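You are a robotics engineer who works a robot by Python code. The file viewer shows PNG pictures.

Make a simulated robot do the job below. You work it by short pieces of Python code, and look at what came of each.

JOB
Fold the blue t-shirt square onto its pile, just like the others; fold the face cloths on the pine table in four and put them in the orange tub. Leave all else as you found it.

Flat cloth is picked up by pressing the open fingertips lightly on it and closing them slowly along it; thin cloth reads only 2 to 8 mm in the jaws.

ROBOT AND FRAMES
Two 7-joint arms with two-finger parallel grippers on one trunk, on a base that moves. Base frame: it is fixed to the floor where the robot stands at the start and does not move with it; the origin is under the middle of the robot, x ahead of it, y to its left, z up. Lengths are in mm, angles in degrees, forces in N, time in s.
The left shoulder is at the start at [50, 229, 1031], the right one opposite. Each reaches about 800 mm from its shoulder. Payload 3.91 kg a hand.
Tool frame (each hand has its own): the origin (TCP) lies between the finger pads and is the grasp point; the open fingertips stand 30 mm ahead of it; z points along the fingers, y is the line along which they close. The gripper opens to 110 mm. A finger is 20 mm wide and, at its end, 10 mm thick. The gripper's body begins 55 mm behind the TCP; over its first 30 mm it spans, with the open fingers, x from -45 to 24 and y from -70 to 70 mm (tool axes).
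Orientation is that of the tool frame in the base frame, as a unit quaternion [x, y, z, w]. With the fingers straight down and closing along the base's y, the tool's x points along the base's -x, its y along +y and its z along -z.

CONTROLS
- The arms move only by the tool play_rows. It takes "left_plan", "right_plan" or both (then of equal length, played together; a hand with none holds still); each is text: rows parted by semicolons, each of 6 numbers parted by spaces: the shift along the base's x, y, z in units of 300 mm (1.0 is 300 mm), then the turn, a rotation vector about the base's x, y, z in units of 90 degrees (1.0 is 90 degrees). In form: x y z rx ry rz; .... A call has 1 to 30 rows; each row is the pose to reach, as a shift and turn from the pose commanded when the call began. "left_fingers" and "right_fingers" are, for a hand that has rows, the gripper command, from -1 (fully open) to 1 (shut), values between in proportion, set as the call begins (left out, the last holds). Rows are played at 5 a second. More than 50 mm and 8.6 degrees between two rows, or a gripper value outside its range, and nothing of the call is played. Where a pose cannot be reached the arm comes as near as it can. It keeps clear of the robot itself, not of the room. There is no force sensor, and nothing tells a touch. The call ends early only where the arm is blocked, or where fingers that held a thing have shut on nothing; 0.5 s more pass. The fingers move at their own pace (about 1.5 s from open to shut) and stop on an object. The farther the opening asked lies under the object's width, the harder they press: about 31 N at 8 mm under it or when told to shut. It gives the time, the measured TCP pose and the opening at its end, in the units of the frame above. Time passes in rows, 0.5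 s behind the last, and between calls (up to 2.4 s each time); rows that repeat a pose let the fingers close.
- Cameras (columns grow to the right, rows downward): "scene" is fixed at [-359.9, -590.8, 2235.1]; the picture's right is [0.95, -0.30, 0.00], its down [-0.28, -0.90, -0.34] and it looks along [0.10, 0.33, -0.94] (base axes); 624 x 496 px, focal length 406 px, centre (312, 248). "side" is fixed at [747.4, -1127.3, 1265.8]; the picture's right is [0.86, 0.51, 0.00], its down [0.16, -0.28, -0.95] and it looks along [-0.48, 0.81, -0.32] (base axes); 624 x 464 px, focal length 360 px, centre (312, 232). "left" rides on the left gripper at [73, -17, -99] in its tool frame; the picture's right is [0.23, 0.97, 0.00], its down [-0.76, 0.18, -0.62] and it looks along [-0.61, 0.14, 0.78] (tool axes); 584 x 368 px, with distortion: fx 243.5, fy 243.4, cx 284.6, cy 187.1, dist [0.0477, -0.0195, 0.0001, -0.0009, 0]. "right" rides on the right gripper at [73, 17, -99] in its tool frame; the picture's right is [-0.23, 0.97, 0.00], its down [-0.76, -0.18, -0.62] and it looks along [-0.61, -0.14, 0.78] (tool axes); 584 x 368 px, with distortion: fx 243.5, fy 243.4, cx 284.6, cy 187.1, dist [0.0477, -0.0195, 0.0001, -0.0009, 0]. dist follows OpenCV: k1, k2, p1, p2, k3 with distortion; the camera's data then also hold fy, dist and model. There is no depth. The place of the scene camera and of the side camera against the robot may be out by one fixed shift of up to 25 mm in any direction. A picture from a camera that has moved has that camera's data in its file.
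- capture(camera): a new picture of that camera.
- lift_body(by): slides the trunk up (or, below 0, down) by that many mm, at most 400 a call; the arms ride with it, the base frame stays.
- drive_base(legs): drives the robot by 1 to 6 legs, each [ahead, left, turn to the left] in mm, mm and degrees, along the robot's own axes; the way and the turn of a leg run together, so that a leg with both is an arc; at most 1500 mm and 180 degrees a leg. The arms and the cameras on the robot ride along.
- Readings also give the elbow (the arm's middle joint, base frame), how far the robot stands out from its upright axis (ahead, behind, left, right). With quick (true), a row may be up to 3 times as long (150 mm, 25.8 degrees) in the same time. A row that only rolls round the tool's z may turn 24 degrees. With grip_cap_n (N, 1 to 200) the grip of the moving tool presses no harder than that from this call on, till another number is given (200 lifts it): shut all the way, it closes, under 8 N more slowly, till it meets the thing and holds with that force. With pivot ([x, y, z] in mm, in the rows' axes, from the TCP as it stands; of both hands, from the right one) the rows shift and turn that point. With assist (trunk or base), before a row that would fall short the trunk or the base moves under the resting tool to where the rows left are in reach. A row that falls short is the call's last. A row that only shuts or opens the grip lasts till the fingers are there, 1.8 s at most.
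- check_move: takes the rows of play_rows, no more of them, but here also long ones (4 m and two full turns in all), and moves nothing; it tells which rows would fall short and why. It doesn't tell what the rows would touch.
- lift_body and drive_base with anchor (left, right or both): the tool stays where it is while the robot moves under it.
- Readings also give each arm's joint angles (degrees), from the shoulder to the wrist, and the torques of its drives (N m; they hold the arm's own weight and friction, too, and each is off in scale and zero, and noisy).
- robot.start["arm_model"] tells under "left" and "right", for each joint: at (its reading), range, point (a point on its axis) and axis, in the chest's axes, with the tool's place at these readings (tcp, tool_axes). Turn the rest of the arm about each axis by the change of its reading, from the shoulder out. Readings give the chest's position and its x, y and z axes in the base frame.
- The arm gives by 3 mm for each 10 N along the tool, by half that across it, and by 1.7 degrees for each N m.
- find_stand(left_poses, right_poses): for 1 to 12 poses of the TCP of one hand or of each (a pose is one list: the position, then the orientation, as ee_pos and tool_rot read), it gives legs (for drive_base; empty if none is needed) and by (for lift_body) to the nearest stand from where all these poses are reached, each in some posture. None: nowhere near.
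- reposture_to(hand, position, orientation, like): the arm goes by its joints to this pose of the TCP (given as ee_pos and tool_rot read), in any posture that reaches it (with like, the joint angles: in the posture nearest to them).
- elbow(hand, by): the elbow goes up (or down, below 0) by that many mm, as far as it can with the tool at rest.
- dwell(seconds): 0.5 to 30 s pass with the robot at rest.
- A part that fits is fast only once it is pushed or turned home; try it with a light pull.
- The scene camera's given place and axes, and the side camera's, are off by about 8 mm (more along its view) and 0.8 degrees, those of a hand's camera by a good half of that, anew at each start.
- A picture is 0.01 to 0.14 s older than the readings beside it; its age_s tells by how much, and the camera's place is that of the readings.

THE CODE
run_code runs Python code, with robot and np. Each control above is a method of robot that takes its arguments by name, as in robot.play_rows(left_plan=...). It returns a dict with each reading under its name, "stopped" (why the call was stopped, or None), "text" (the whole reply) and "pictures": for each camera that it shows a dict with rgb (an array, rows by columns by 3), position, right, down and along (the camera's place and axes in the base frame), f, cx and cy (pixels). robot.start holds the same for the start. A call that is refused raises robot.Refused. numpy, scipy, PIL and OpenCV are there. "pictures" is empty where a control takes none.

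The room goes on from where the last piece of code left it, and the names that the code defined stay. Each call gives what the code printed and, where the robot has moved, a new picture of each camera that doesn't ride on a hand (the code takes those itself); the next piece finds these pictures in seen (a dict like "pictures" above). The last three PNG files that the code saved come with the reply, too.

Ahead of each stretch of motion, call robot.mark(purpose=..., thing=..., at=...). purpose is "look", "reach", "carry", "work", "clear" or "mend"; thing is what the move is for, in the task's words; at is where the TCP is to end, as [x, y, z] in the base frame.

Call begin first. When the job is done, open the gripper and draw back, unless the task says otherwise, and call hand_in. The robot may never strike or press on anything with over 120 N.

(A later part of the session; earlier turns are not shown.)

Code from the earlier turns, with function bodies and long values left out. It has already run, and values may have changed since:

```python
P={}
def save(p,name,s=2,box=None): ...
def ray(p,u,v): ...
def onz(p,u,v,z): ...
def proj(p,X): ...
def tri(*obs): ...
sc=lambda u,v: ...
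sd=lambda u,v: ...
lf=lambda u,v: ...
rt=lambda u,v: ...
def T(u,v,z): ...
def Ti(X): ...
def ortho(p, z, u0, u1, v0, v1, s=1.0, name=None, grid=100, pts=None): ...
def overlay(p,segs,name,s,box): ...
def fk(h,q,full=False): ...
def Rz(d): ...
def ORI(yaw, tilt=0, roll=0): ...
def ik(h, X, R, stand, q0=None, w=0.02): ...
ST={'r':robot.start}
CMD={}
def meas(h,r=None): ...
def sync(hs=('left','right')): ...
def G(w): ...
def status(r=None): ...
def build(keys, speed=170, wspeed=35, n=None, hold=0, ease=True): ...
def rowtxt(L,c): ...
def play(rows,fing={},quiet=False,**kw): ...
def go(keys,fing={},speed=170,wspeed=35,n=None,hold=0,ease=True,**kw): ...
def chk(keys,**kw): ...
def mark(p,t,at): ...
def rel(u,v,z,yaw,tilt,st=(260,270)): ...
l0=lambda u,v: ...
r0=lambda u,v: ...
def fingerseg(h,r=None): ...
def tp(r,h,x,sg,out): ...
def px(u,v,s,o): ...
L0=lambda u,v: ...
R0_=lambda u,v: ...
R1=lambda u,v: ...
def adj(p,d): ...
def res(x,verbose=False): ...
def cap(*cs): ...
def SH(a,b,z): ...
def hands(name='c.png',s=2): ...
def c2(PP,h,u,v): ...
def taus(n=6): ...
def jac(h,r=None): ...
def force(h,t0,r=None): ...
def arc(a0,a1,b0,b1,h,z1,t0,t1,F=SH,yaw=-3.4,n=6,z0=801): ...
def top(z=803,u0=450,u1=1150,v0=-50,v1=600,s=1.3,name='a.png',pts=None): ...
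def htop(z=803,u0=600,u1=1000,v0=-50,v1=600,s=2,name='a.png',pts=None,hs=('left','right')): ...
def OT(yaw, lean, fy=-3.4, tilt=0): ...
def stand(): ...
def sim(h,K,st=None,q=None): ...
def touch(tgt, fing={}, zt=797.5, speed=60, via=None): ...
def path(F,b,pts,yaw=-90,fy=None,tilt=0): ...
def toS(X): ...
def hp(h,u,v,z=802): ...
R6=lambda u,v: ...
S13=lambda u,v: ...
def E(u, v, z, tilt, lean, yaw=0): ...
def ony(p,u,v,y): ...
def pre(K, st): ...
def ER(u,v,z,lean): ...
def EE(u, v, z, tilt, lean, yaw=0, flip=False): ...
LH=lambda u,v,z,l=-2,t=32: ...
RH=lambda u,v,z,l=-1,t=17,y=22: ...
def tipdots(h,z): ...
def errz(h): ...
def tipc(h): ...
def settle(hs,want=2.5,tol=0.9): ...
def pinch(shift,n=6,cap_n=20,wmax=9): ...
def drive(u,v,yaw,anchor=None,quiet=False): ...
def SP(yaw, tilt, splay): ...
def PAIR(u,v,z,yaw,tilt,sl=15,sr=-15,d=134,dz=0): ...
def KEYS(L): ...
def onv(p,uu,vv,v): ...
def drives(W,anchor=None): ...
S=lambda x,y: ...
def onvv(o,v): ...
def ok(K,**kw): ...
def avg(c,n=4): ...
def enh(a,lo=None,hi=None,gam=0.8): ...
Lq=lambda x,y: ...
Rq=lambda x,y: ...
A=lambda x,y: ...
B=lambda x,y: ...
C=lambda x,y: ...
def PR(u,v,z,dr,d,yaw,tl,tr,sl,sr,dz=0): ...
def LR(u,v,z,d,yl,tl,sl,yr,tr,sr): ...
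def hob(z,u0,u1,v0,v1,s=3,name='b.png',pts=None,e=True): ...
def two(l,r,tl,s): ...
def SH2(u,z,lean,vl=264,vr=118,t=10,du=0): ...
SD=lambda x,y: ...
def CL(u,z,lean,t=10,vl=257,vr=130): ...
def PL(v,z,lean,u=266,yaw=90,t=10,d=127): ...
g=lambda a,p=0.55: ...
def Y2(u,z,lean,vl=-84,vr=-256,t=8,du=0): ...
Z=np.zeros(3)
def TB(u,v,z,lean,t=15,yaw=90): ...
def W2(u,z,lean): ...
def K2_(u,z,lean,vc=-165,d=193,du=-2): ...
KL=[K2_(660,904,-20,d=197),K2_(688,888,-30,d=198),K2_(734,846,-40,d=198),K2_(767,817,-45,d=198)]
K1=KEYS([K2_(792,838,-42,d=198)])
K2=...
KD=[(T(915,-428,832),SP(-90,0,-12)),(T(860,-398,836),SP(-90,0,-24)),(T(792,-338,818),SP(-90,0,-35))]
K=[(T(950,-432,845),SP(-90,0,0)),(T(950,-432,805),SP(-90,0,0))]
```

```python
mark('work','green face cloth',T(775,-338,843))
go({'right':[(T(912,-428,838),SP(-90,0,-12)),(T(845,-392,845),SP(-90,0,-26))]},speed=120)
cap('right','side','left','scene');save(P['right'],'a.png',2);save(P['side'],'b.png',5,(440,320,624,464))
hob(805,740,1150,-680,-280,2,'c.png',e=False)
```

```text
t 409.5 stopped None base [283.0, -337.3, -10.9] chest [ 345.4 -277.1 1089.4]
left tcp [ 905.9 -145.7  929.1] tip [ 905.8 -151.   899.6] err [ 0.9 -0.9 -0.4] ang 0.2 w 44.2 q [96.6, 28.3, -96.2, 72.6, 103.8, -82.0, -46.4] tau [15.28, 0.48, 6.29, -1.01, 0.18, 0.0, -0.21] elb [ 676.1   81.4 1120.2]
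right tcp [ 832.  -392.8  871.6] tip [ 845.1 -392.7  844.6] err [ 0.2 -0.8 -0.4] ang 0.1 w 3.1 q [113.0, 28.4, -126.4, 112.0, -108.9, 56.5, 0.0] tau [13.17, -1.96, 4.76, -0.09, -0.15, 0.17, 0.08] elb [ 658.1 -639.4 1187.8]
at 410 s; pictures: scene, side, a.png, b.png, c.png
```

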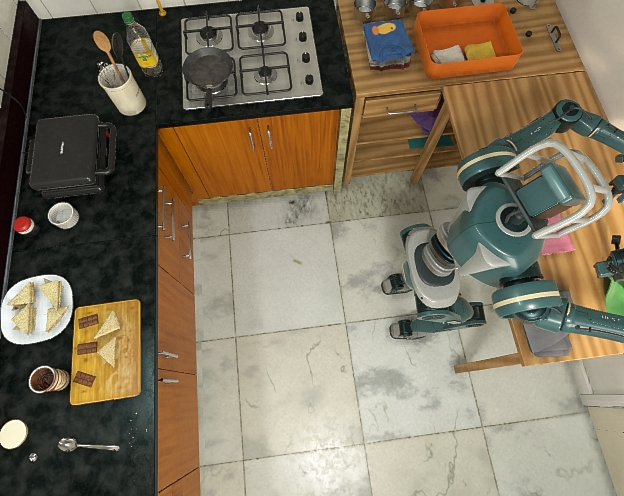

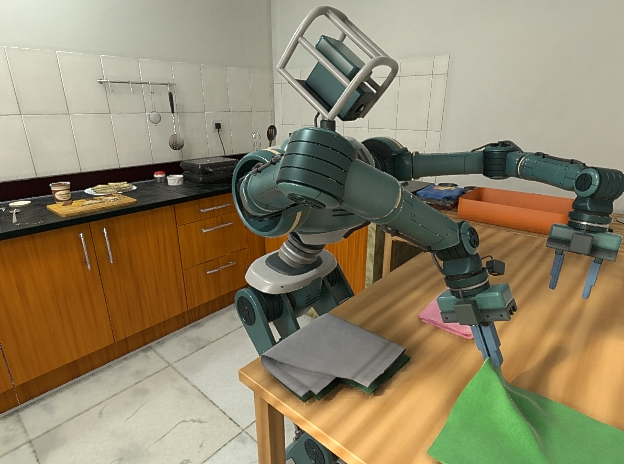

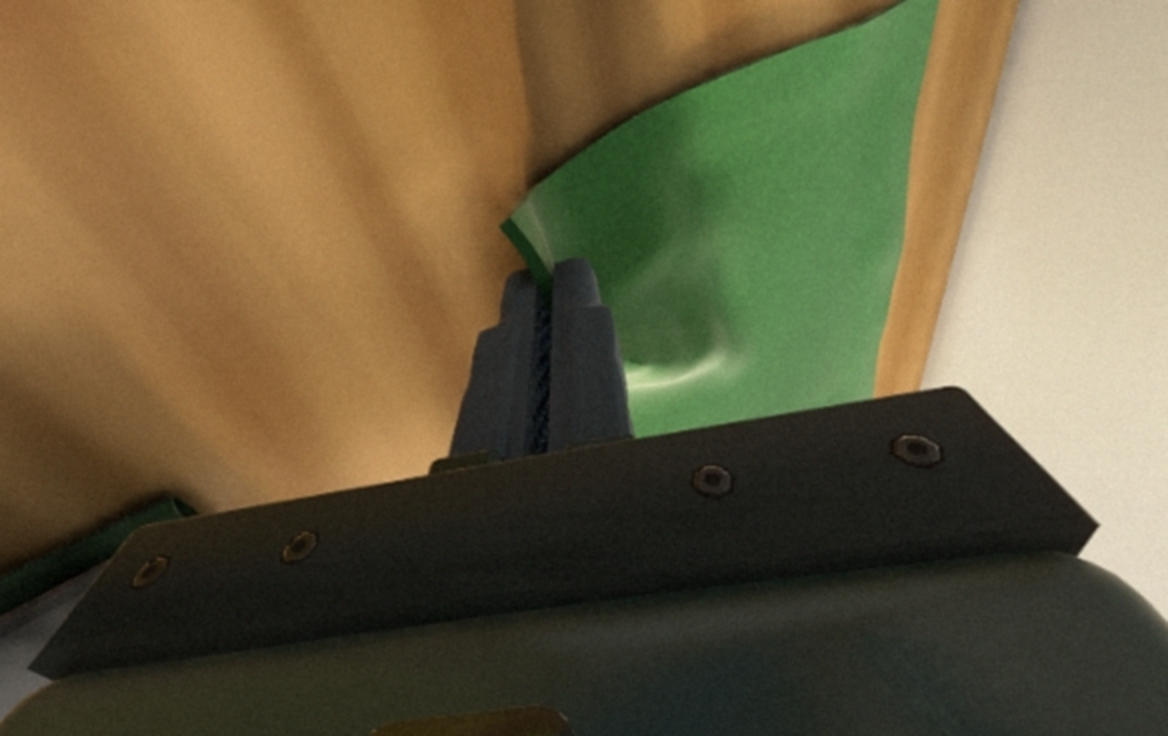

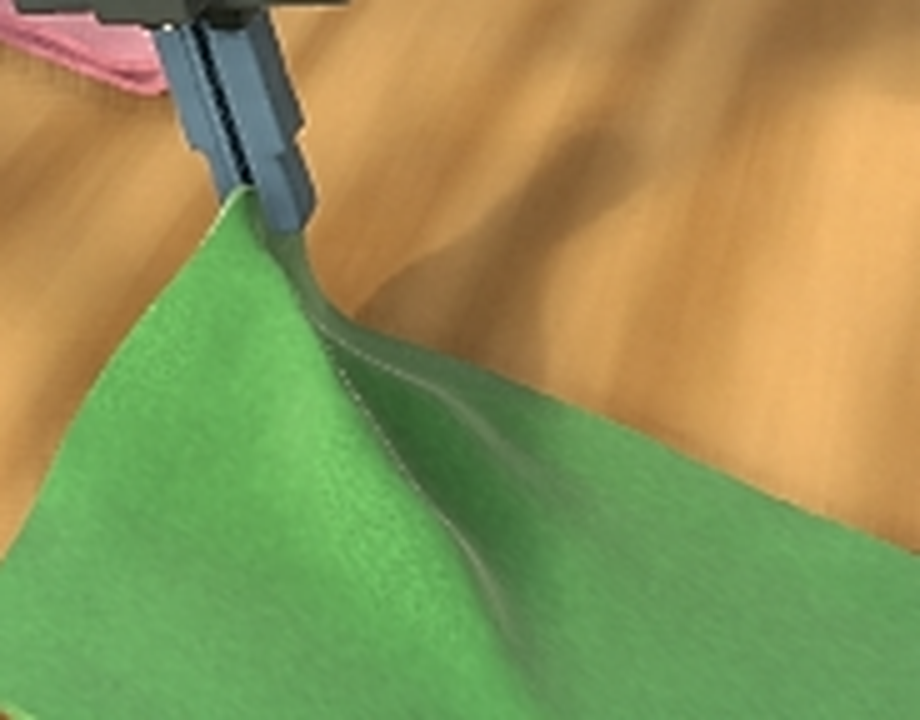

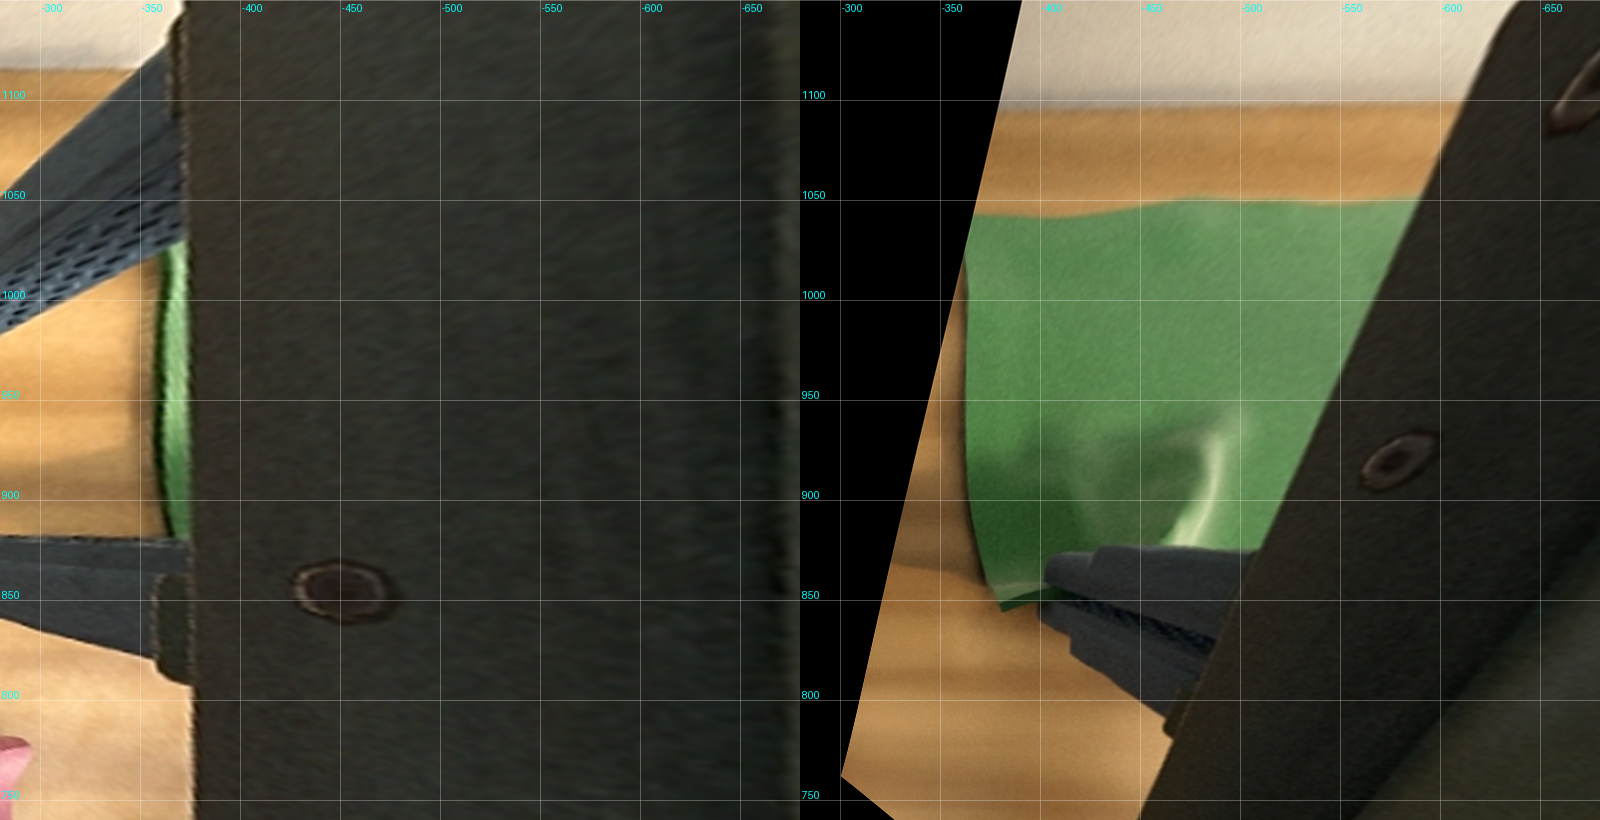

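```python
go({'right':[(T(818,-362,830),SP(-90,0,-31)),(T(790,-335,814),SP(-90,0,-35))]},speed=110,quiet=True)
mark('clear','green face cloth',T(755,-335,865))
go({'right':[(T(789,-335,815),SP(-90,0,-35))]},{'right':20},n=1,quiet=True)
K={'right':[(T(772,-337,840),SP(-90,0,-32)),(T(790,-375,880),SP(-90,-3,-20)),(T(860,-480,892),SP(-90,-7,-6)),(T(897,-520,878),SP(-90,-8,0))],
   'left':[(T(905,-152,900),SP(-90,10,0)),(T(904,-175,900),SP(-90,10,0)),(T(898,-290,892),SP(-90,12,0)),(T(893,-342,878),SP(-90,12,0))]}
if ok(K):
    mark('reach','green face cloth',T(897,-524,908))
    go(K,{'right':44},speed=170,wspeed=40)
cap('right','side','left','scene');hands('a.png',1.6);save(P['side'],'b.png',4,(400,300,624,464))
hob(803,740,1060,-600,-280,2.5,'c.png',e=False)
```

```text
every row is in reach
t 414.2 stopped None base [283.0, -337.3, -10.9] chest [ 345.5 -277.1 1089.1]
left tcp [ 893.9 -336.5  906.7] tip [ 894.  -342.6  877.3] err [ 0.9 -0.7 -0.6] ang 0.4 w 44.2 q [93.2, 0.8, -95.3, 56.1, 102.4, -77.7, -35.6] tau [15.56, 0.71, 5.62, -0.85, 0.15, 0.13, -0.17] elb [ 705.1  -63.7 1104.1]
right tcp [ 897.  -524.8  907.5] tip [ 896.9 -520.6  877.8] err [ 0.  -0.6 -0.2] ang 0.2 w 43.9 q [106.4, 39.8, -116.3, 76.3, -66.6, 74.2, -59.8] tau [14.91, -2.04, 4.94, -0.68, 0.18, -0.03, 0.1] elb [ 636.6 -691.1 1151. ]
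at 414 s; pictures: scene, side, a.png, b.png, c.png
```

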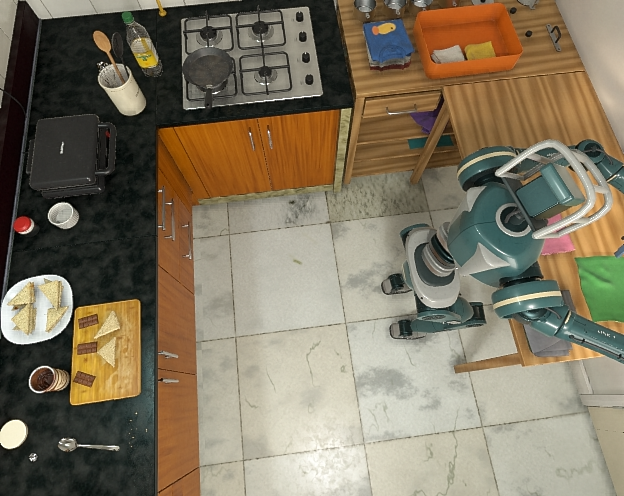

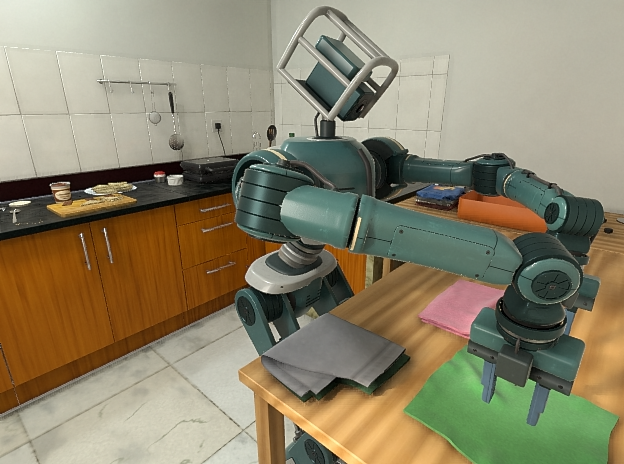

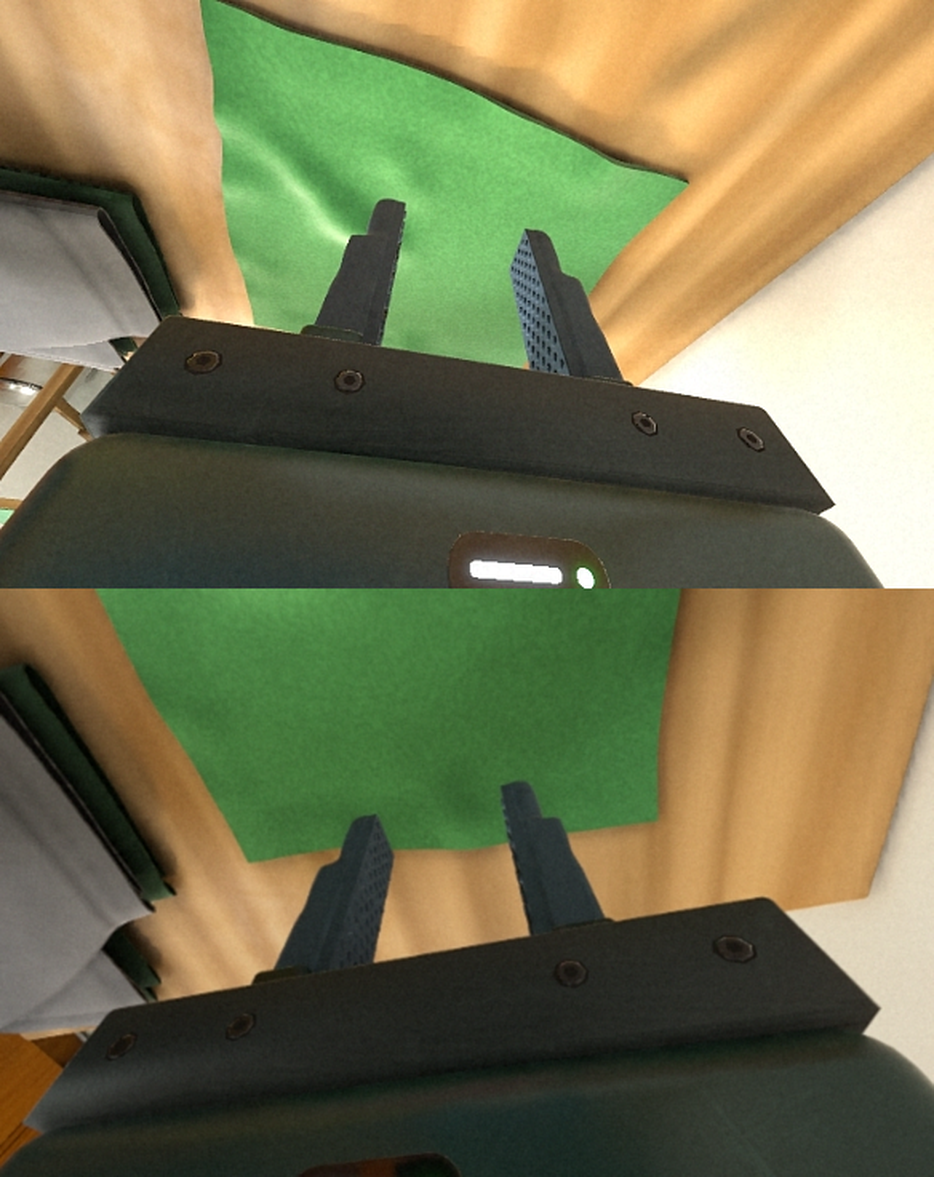

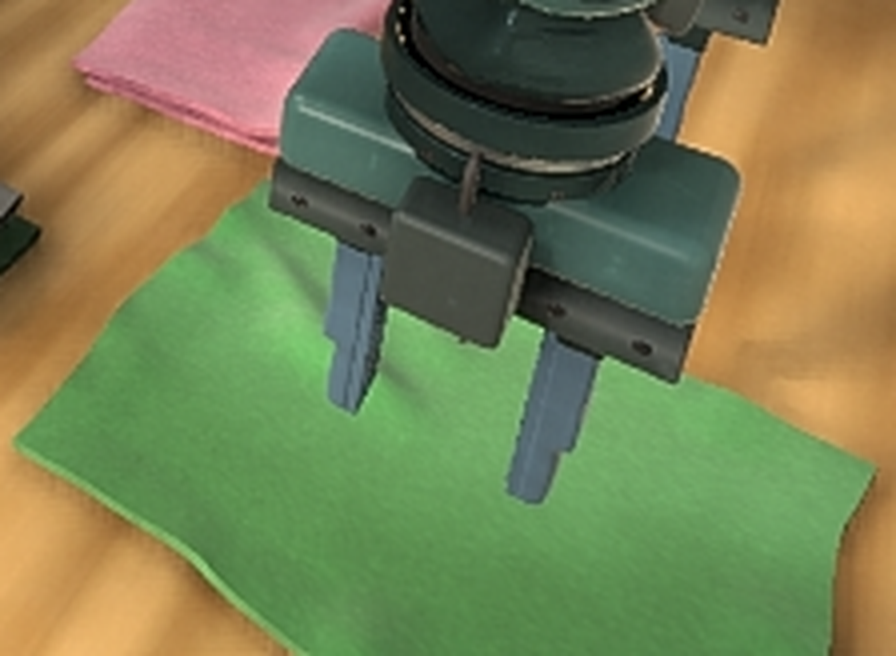

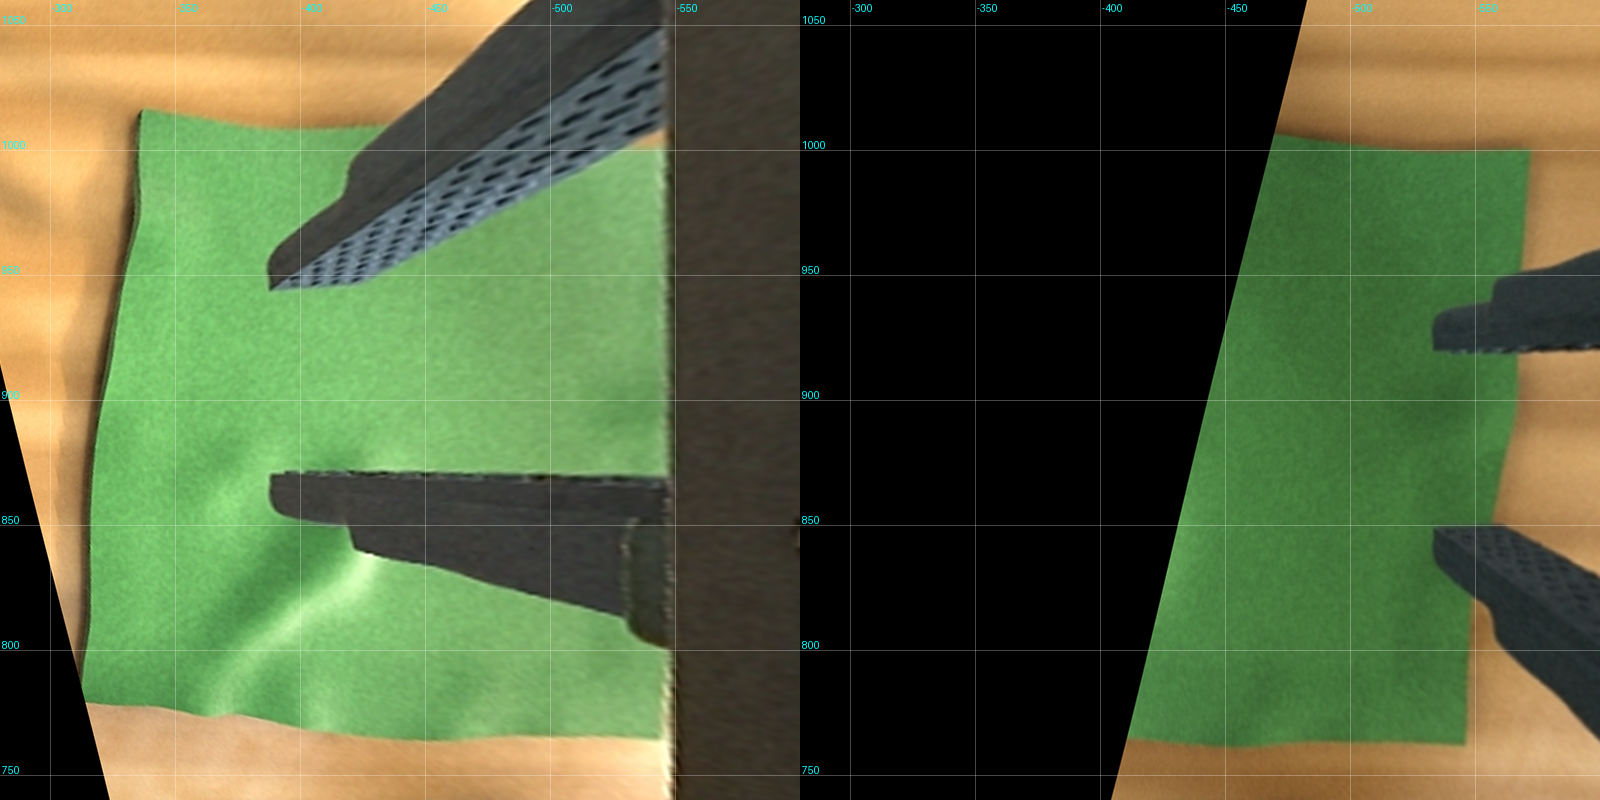

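```python
RL=SP(-95,11,0);RR=SP(-95,-8,0)
K={'left':[(T(894.5,-354,832),RL),(T(894.5,-354,799.5),RL)],'right':[(T(883.5,-528,832),RR),(T(883.5,-528,799.8),RR)]}
KU={'left':[(T(894.5,-354,850),RL),(T(893,-345,930),SP(-92,10,-3))],'right':[(T(883.5,-528,850),RR),(T(886,-519,930),SP(-92,-8,-3))]}
def G2(u,z,lean,vc=-165): return K2_(u,z,lean,vc,174,-3)
KA=[G2(925,935,7,-290),G2(958,928,12)]
KL=[G2(944,903,21),G2(917,888,30),G2(871,846,37),G2(838,816,40)]
ALL={h:K[h]+KU[h]+KEYS(KA+KL)[h] for h in K}
if ok(ALL):
    mark('reach','green face cloth',T(894,-348,830))
    go(K,speed=130,quiet=True);print({h:errz(h) for h in CMD})
    settle(['left','right'],2.4,0.9)
    mark('work','green face cloth',T(893,-340,960))
    pinch({'left':np.array([0,0,-0.4]),'right':Z},n=4,cap_n=20)
    cap('left','right');hob(803,740,1060,-600,-280,2,'c.png',e=False)
    if min(ST['r'][h+'_grip_width'] for h in CMD)>3:
        go(KU,speed=130)
        cap('scene','side','left','right');hands('a.png',1.5);save(P['side'],'b.png',4,(420,280,624,464))
```

```text
every row is in reach
{'left': np.float64(1.951184496570022), 'right': np.float64(2.491957937752886)}
press {'left': np.float64(2.0), 'right': np.float64(2.5)}
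w {'left': 4.8, 'right': 4.8} 418.2
t 420.2 stopped None base [283.0, -337.3, -10.9] chest [ 345.5 -277.  1089.4]
left tcp [ 892.6 -340.5  959.8] tip [ 894.  -345.7  930.3] err [ 1.  -0.8  0.3] ang 0.3 w 4.8 q [99.4, 0.0, -95.0, 56.8, 103.7, -81.2, -35.2] tau [15.01, 1.23, 5.39, -1.39, 0.05, 0.13, -0.15] elb [ 702.1  -68.1 1137.9]
right tcp [ 884.3 -523.5  959.9] tip [ 886.  -519.3  930.2] err [ 0.  -0.4  0.2] ang 0.2 w 4.8 q [113.4, 43.1, -115.7, 82.8, -67.2, 76.2, -53.8] tau [13.7, -3.5, 5.28, -0.9, 0.17, -0.08, 0.04] elb [ 617.9 -705.1 1176. ]
at 421 s; pictures: scene, side, c.png, a.png, b.png
```

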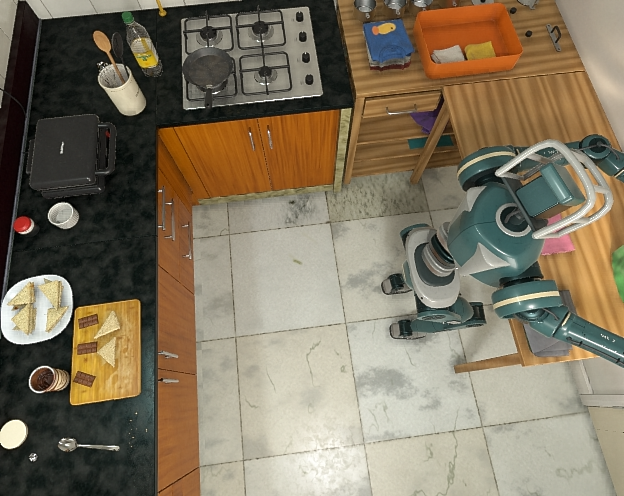

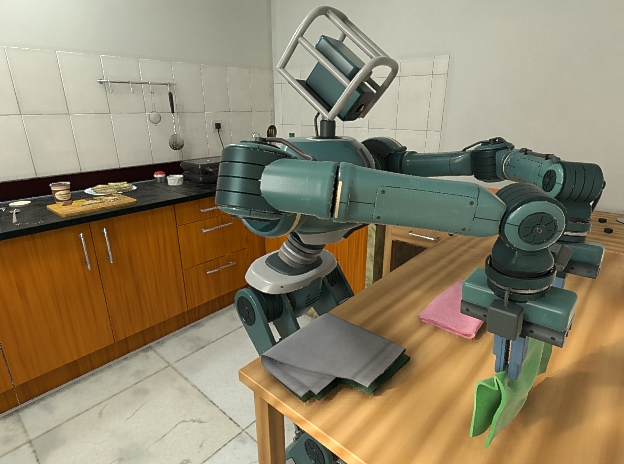

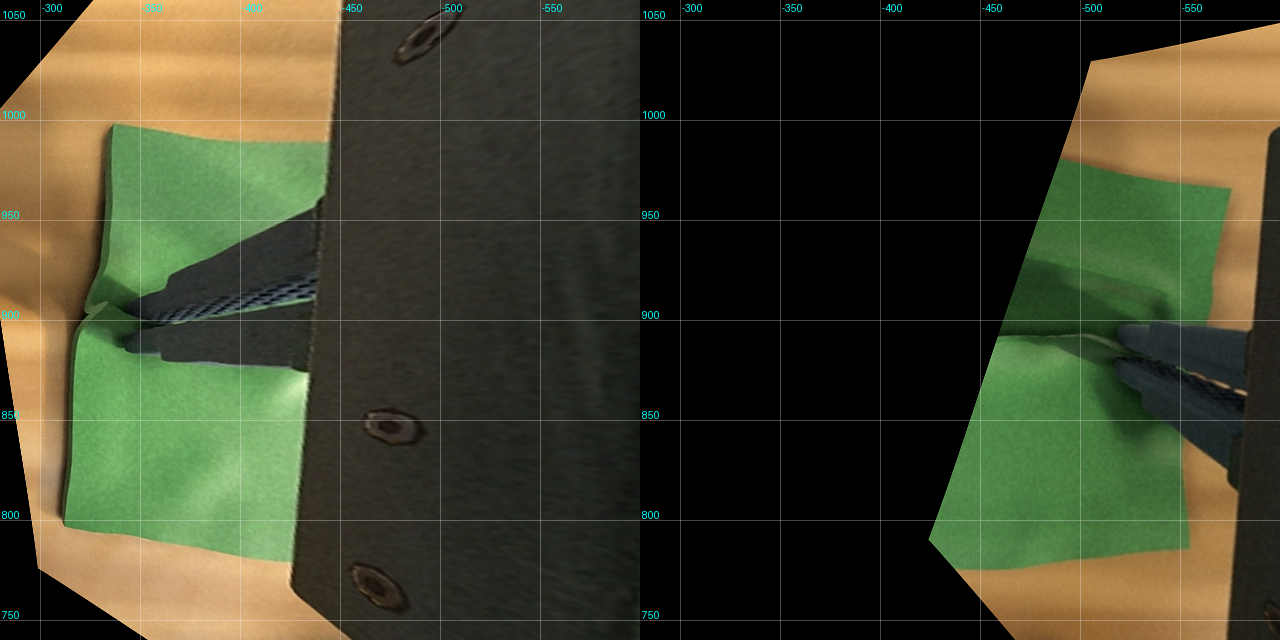

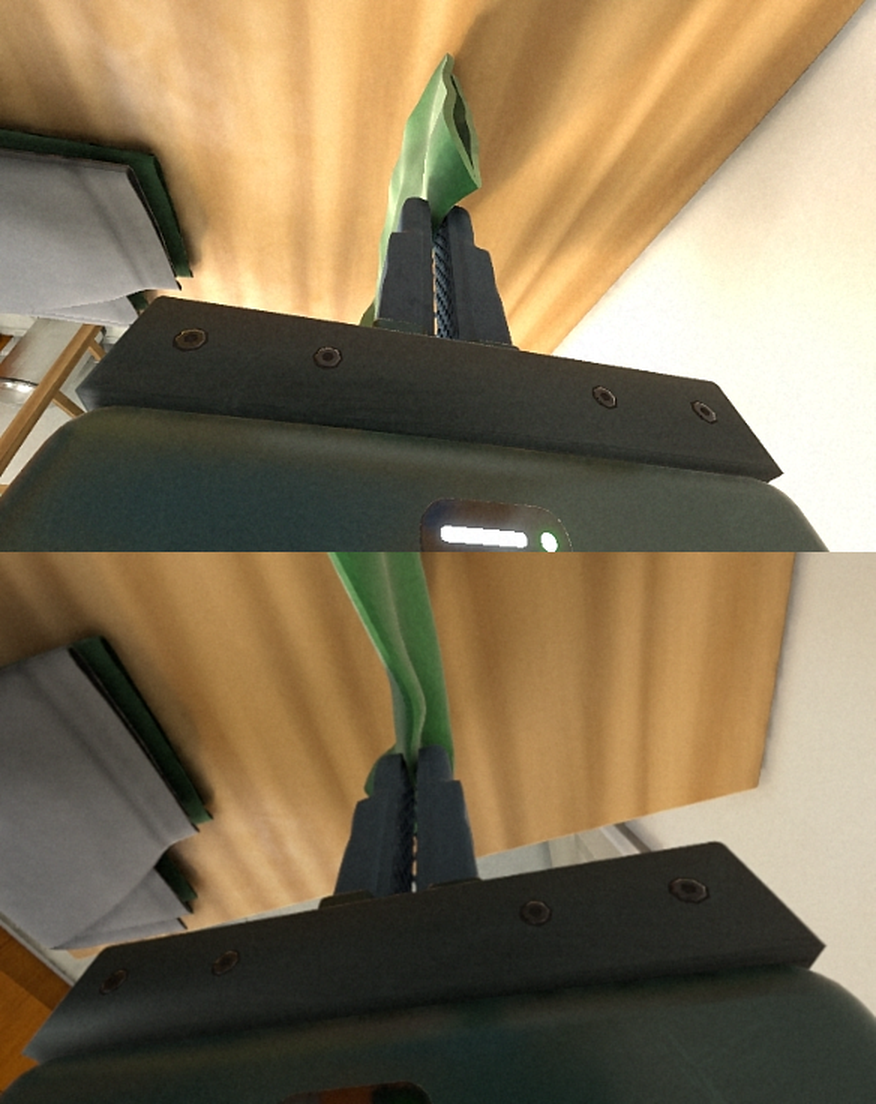

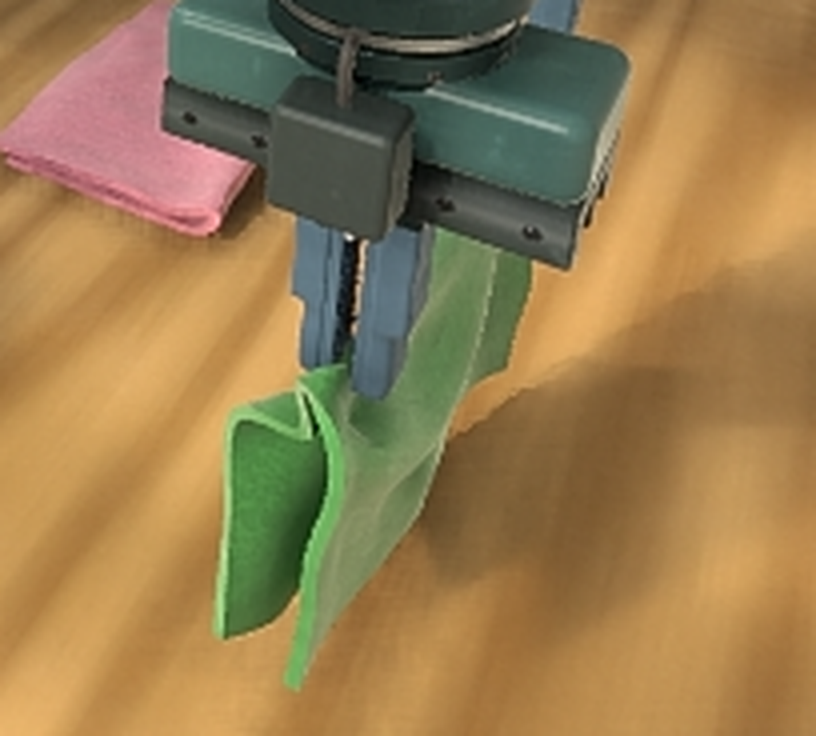

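```python
def G2(u,z,lean,vc=-165): return K2_(u,z,lean,vc,176,-3)
KA=[G2(925,935,7,-290),G2(960,928,12)]
KL=[G2(948,903,21),G2(921,888,30),G2(875,846,37),G2(838,816,40)]
if ok(KEYS(KA+KL)):
    mark('carry','green face cloth',T(819,-74,839))
    go(KEYS(KA),speed=180,quiet=True)
    go(KEYS(KL),speed=120)
cap('scene','side','left','right');hands('a.png',1.6);save(P['side'],'b.png',4,(420,240,624,420))
hob(806,760,1000,-330,0,2,'c.png',e=False)
```

```text
every row is in reach
t 427.6 stopped None base [283.0, -337.3, -10.9] chest [ 345.4 -277.1 1089.9]
left tcp [820.  -75.  838.6] tip [839.2 -78.3 815.8] err [ 1.3 -1.2 -0.2] ang 0.3 w 4.4 q [86.1, 58.3, -107.9, 124.2, 34.9, -57.4, -1.1] tau [10.14, 1.08, 6.07, 0.5, -0.46, -0.2, -0.25] elb [ 574.2  205.3 1072. ]
right tcp [ 815.2 -256.9  838.1] tip [ 834.5 -253.7  815.4] err [-0.5 -0.7 -0.7] ang 0.1 w 4.4 q [109.0, 2.6, -129.6, 108.1, -131.0, 57.2, 39.7] tau [13.11, 0.79, 3.93, -0.9, -0.22, 0.46, 0.04] elb [ 693.2 -504.9 1179. ]
at 428 s; pictures: scene, side, a.png, b.png, c.png
```

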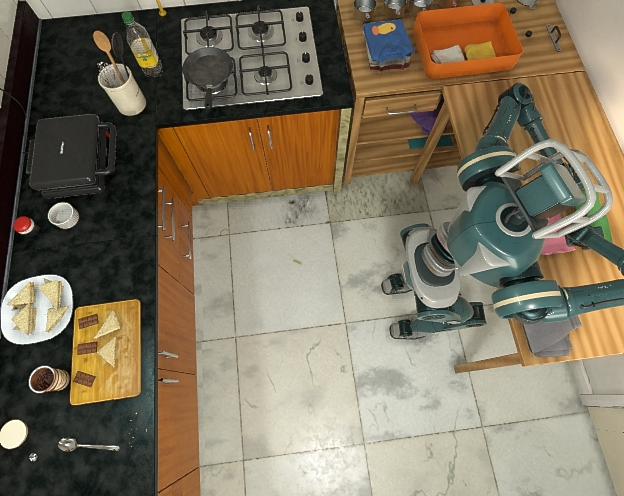

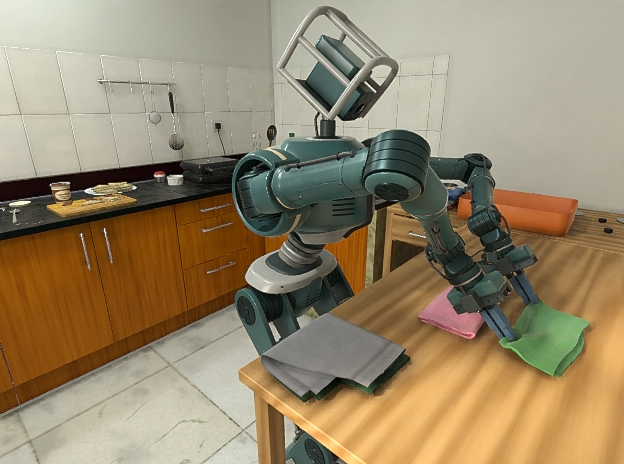

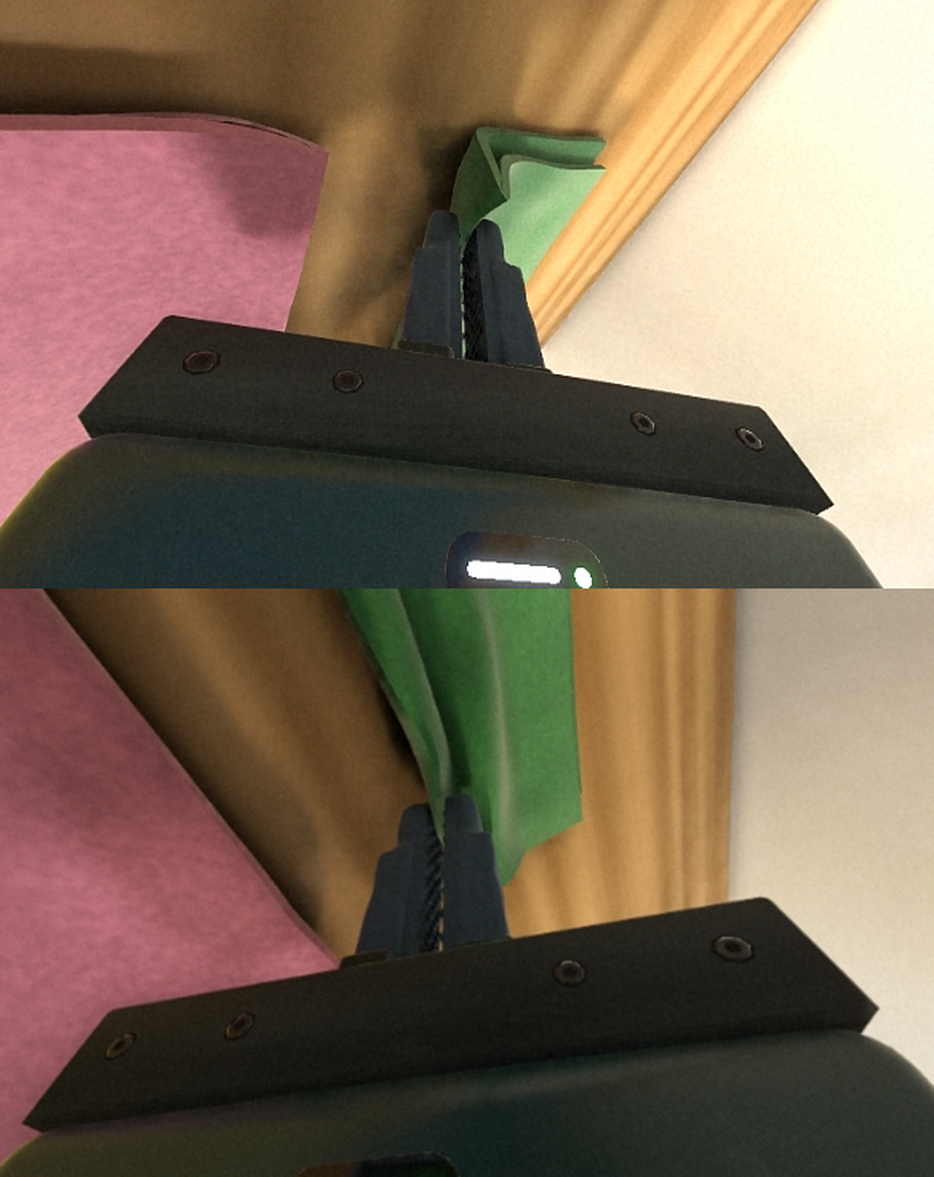

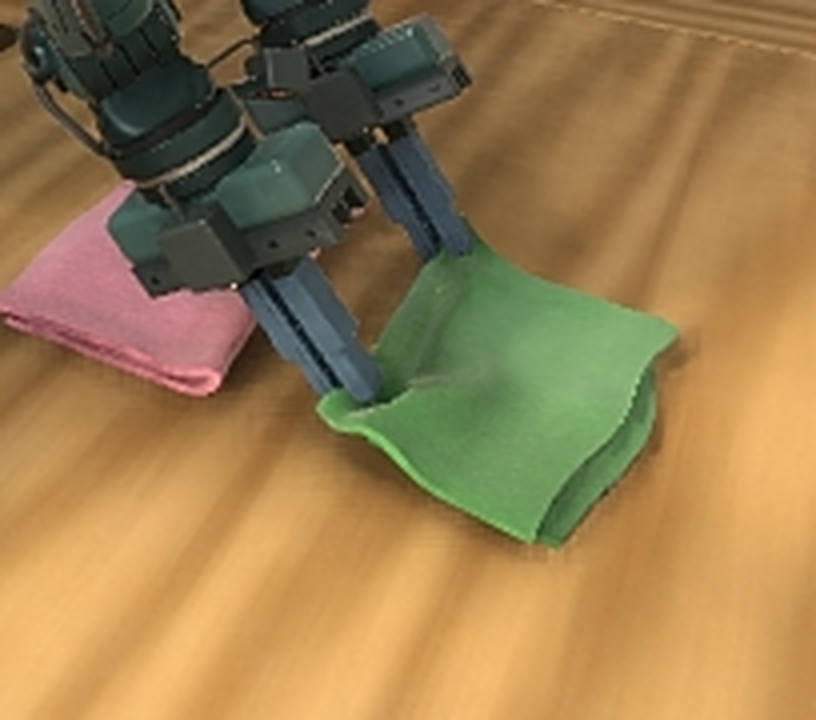

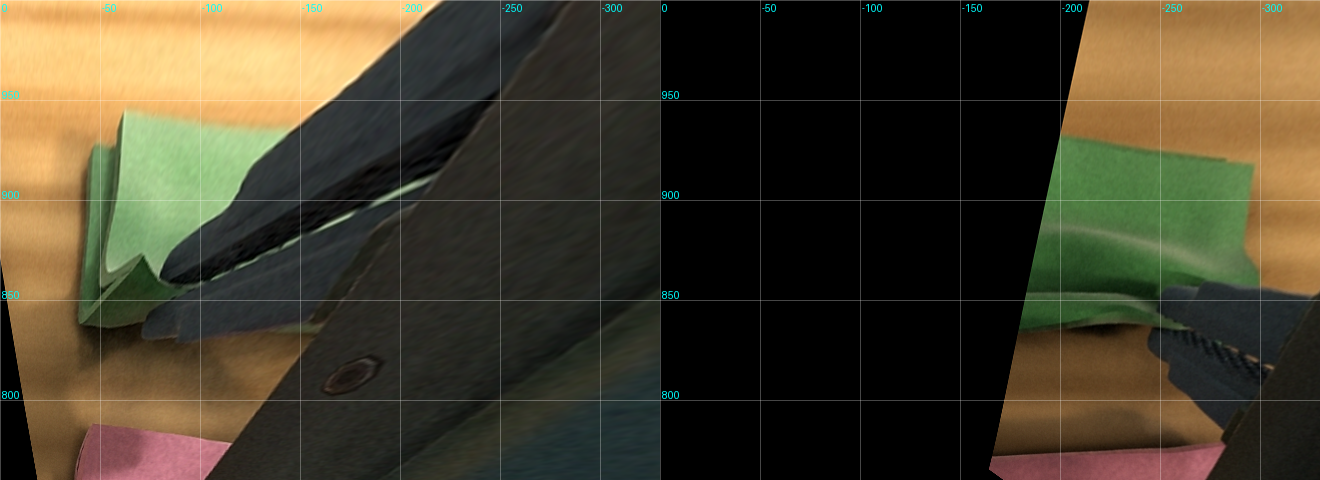

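```python
K1=KEYS([G2(818,841,38)])
K2={'left':[(T(820,-92,882),SP(-72,9,-23)),(T(855,-138,895),SP(-35,11,-8)),(T(890,-168,868),SP(0,12,0))],
    'right':[(T(808,-285,890),SP(-90,-8,-25)),(T(770,-460,950),SP(-90,-4,-15)),(T(720,-640,965),SP(-90,0,-10))]}
if ok({h:K1[h]+K2[h] for h in K1}):
    mark('clear','green face cloth',T(800,-74,865))
    go(KEYS([G2(837,817,40)]),{'left':20,'right':20},n=1,quiet=True)
    go(K1,n=2,quiet=True)
    mark('reach','green face cloth',T(884,-168,897))
    go(K2,{'left':52,'right':44},speed=220,wspeed=42)
cap('scene','side','left');save(P['left'],'a.png',2);save(P['side'],'b.png',5,(400,260,624,400))
ortho(P['left'],807,740,1000,-340,0,3,'c.png',50);
```

```text
every row is in reach
t 433.3 stopped None base [283.0, -337.3, -10.9] chest [ 345.3 -276.8 1088.8]
left tcp [ 884.4 -168.5  897.3] tip [ 890.5 -168.6  867.9] err [ 0.6 -0.5 -0. ] ang 0.3 w 52.4 q [93.2, 28.1, -95.4, 88.2, 82.6, -80.3, 60.9] tau [14.52, 1.02, 6.59, -0.91, -0.11, -0.03, -0.21] elb [ 677.9   80.8 1103. ]
right tcp [ 714.3 -640.   994. ] tip [ 719.5 -639.8  964.5] err [-0.5  0.  -0.5] ang 0.2 w 43.5 q [139.7, 82.5, -123.9, 122.3, -82.9, 92.0, -51.5] tau [6.82, -8.28, 5.38, 0.04, 0.07, -0.04, 0.19] elb [ 439.9 -811.  1125.1]
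at 433 s; pictures: scene, side, a.png, b.png, c.png
```

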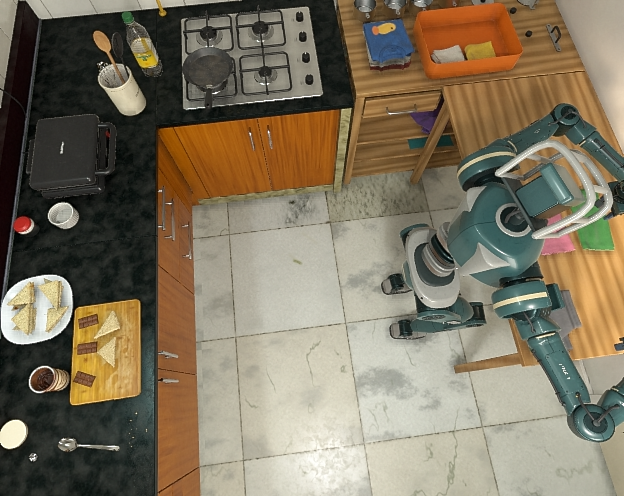

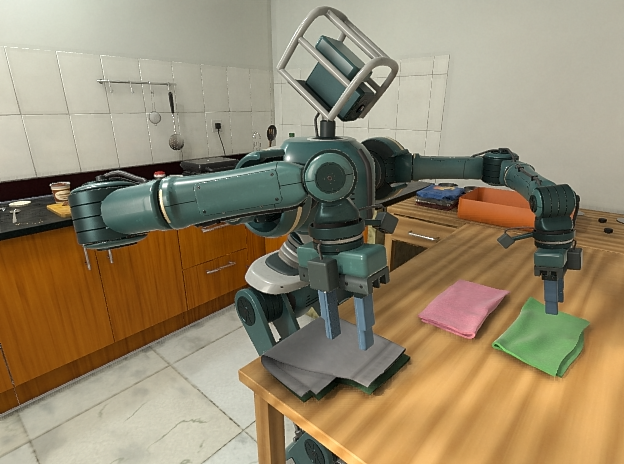

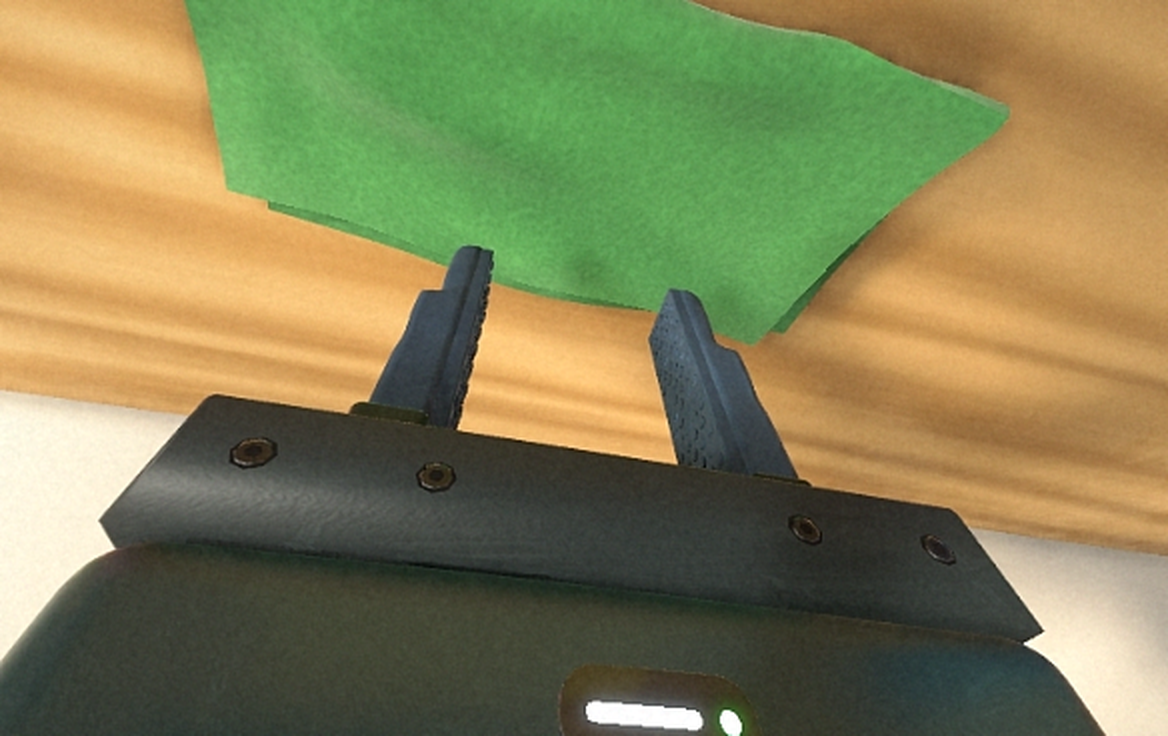

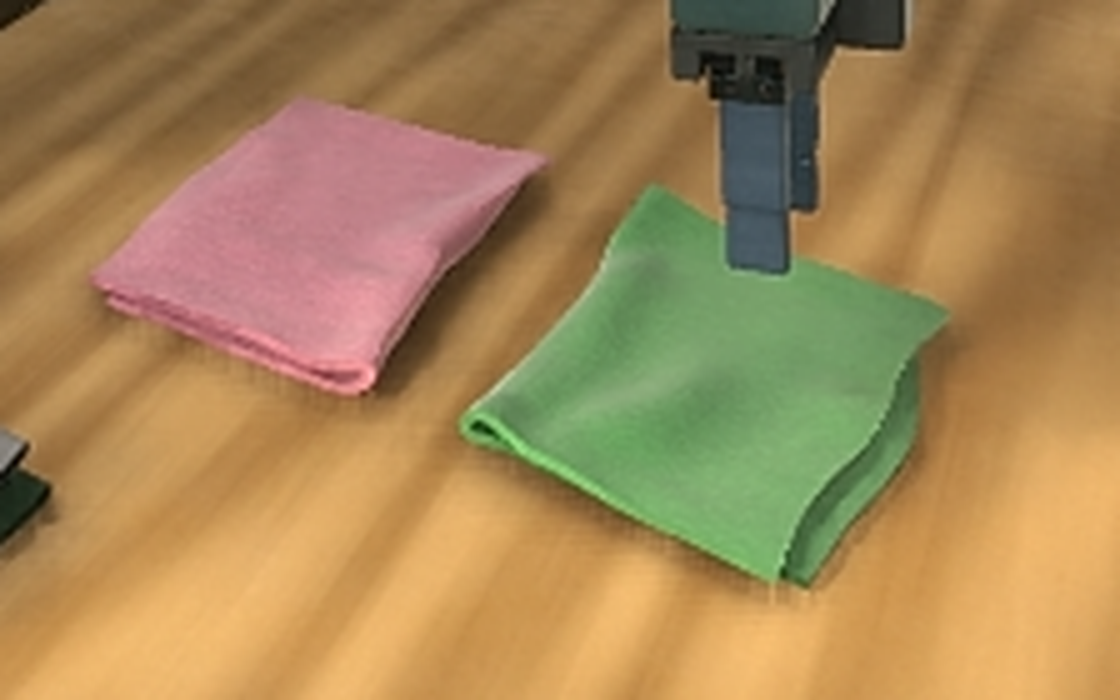

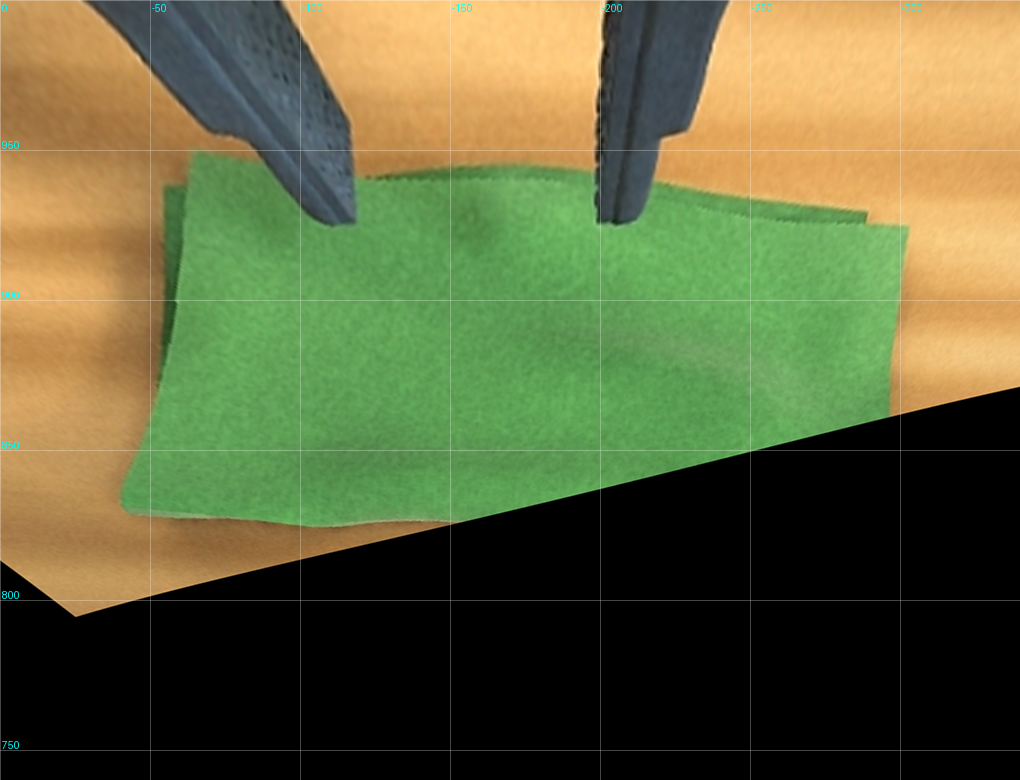

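```python
st=(345,5,0)
RG=SP(-4,12,0)
K0=[(T(890,-178,830),RG),(T(890,-178,802.6),RG)]
KU=[(T(889,-178,870),RG),(T(880,-140,950),SP(0,12,0))]
KC=[(T(830,330,1005),SP(35,12,5)),(T(770,540,1028),SP(72,12,12)),TB(742,740,1015,17,12),TB(740,786,965,19,12)]
KB=[TB(742,788,918,23,12),TB(726,788,898,27,12),TB(696,788,884,31,12),TB(655,788,850,35,12),TB(628,788,824,38,12)]
a=ok({'left':K0+KU+pre(KC+KB,st)})
KP=[(T(715,-163,860),SP(0,12,0)),(T(715,-163,803),SP(0,12,0)),(T(720,-130,945),SP(3,12,0)),(T(770,200,1000),SP(35,12,5)),(T(660,540,1020),SP(72,12,0)),TB(560,745,1012,-5,12),TB(485,786,962,-15,12),TB(464,788,920,-23,12),TB(503,788,884,-31,12),TB(570,788,824,-32,12)]
ok({'left':pre(KP,st)})
if a:
    mark('reach','green face cloth',T(884,-178,832))
    go({'left':K0},speed=110,quiet=True);print(errz('left'))
    settle(['left'],2.5,1.0)
    mark('work','green face cloth',T(884,-178,832))
    pinch({'left':np.array([0,0,-0.5])},n=5,cap_n=20,wmax=14)
    cap('scene','side','left');save(P['left'],'a.png',1.8);save(P['side'],'b.png',5,(440,260,624,400))
```

```text
every row is in reach
every row is in reach
1.655571977985801
press {'left': np.float64(1.7)}
w {'left': 10.5} 437.9
at 438 s; pictures: scene, side, a.png, b.png
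```

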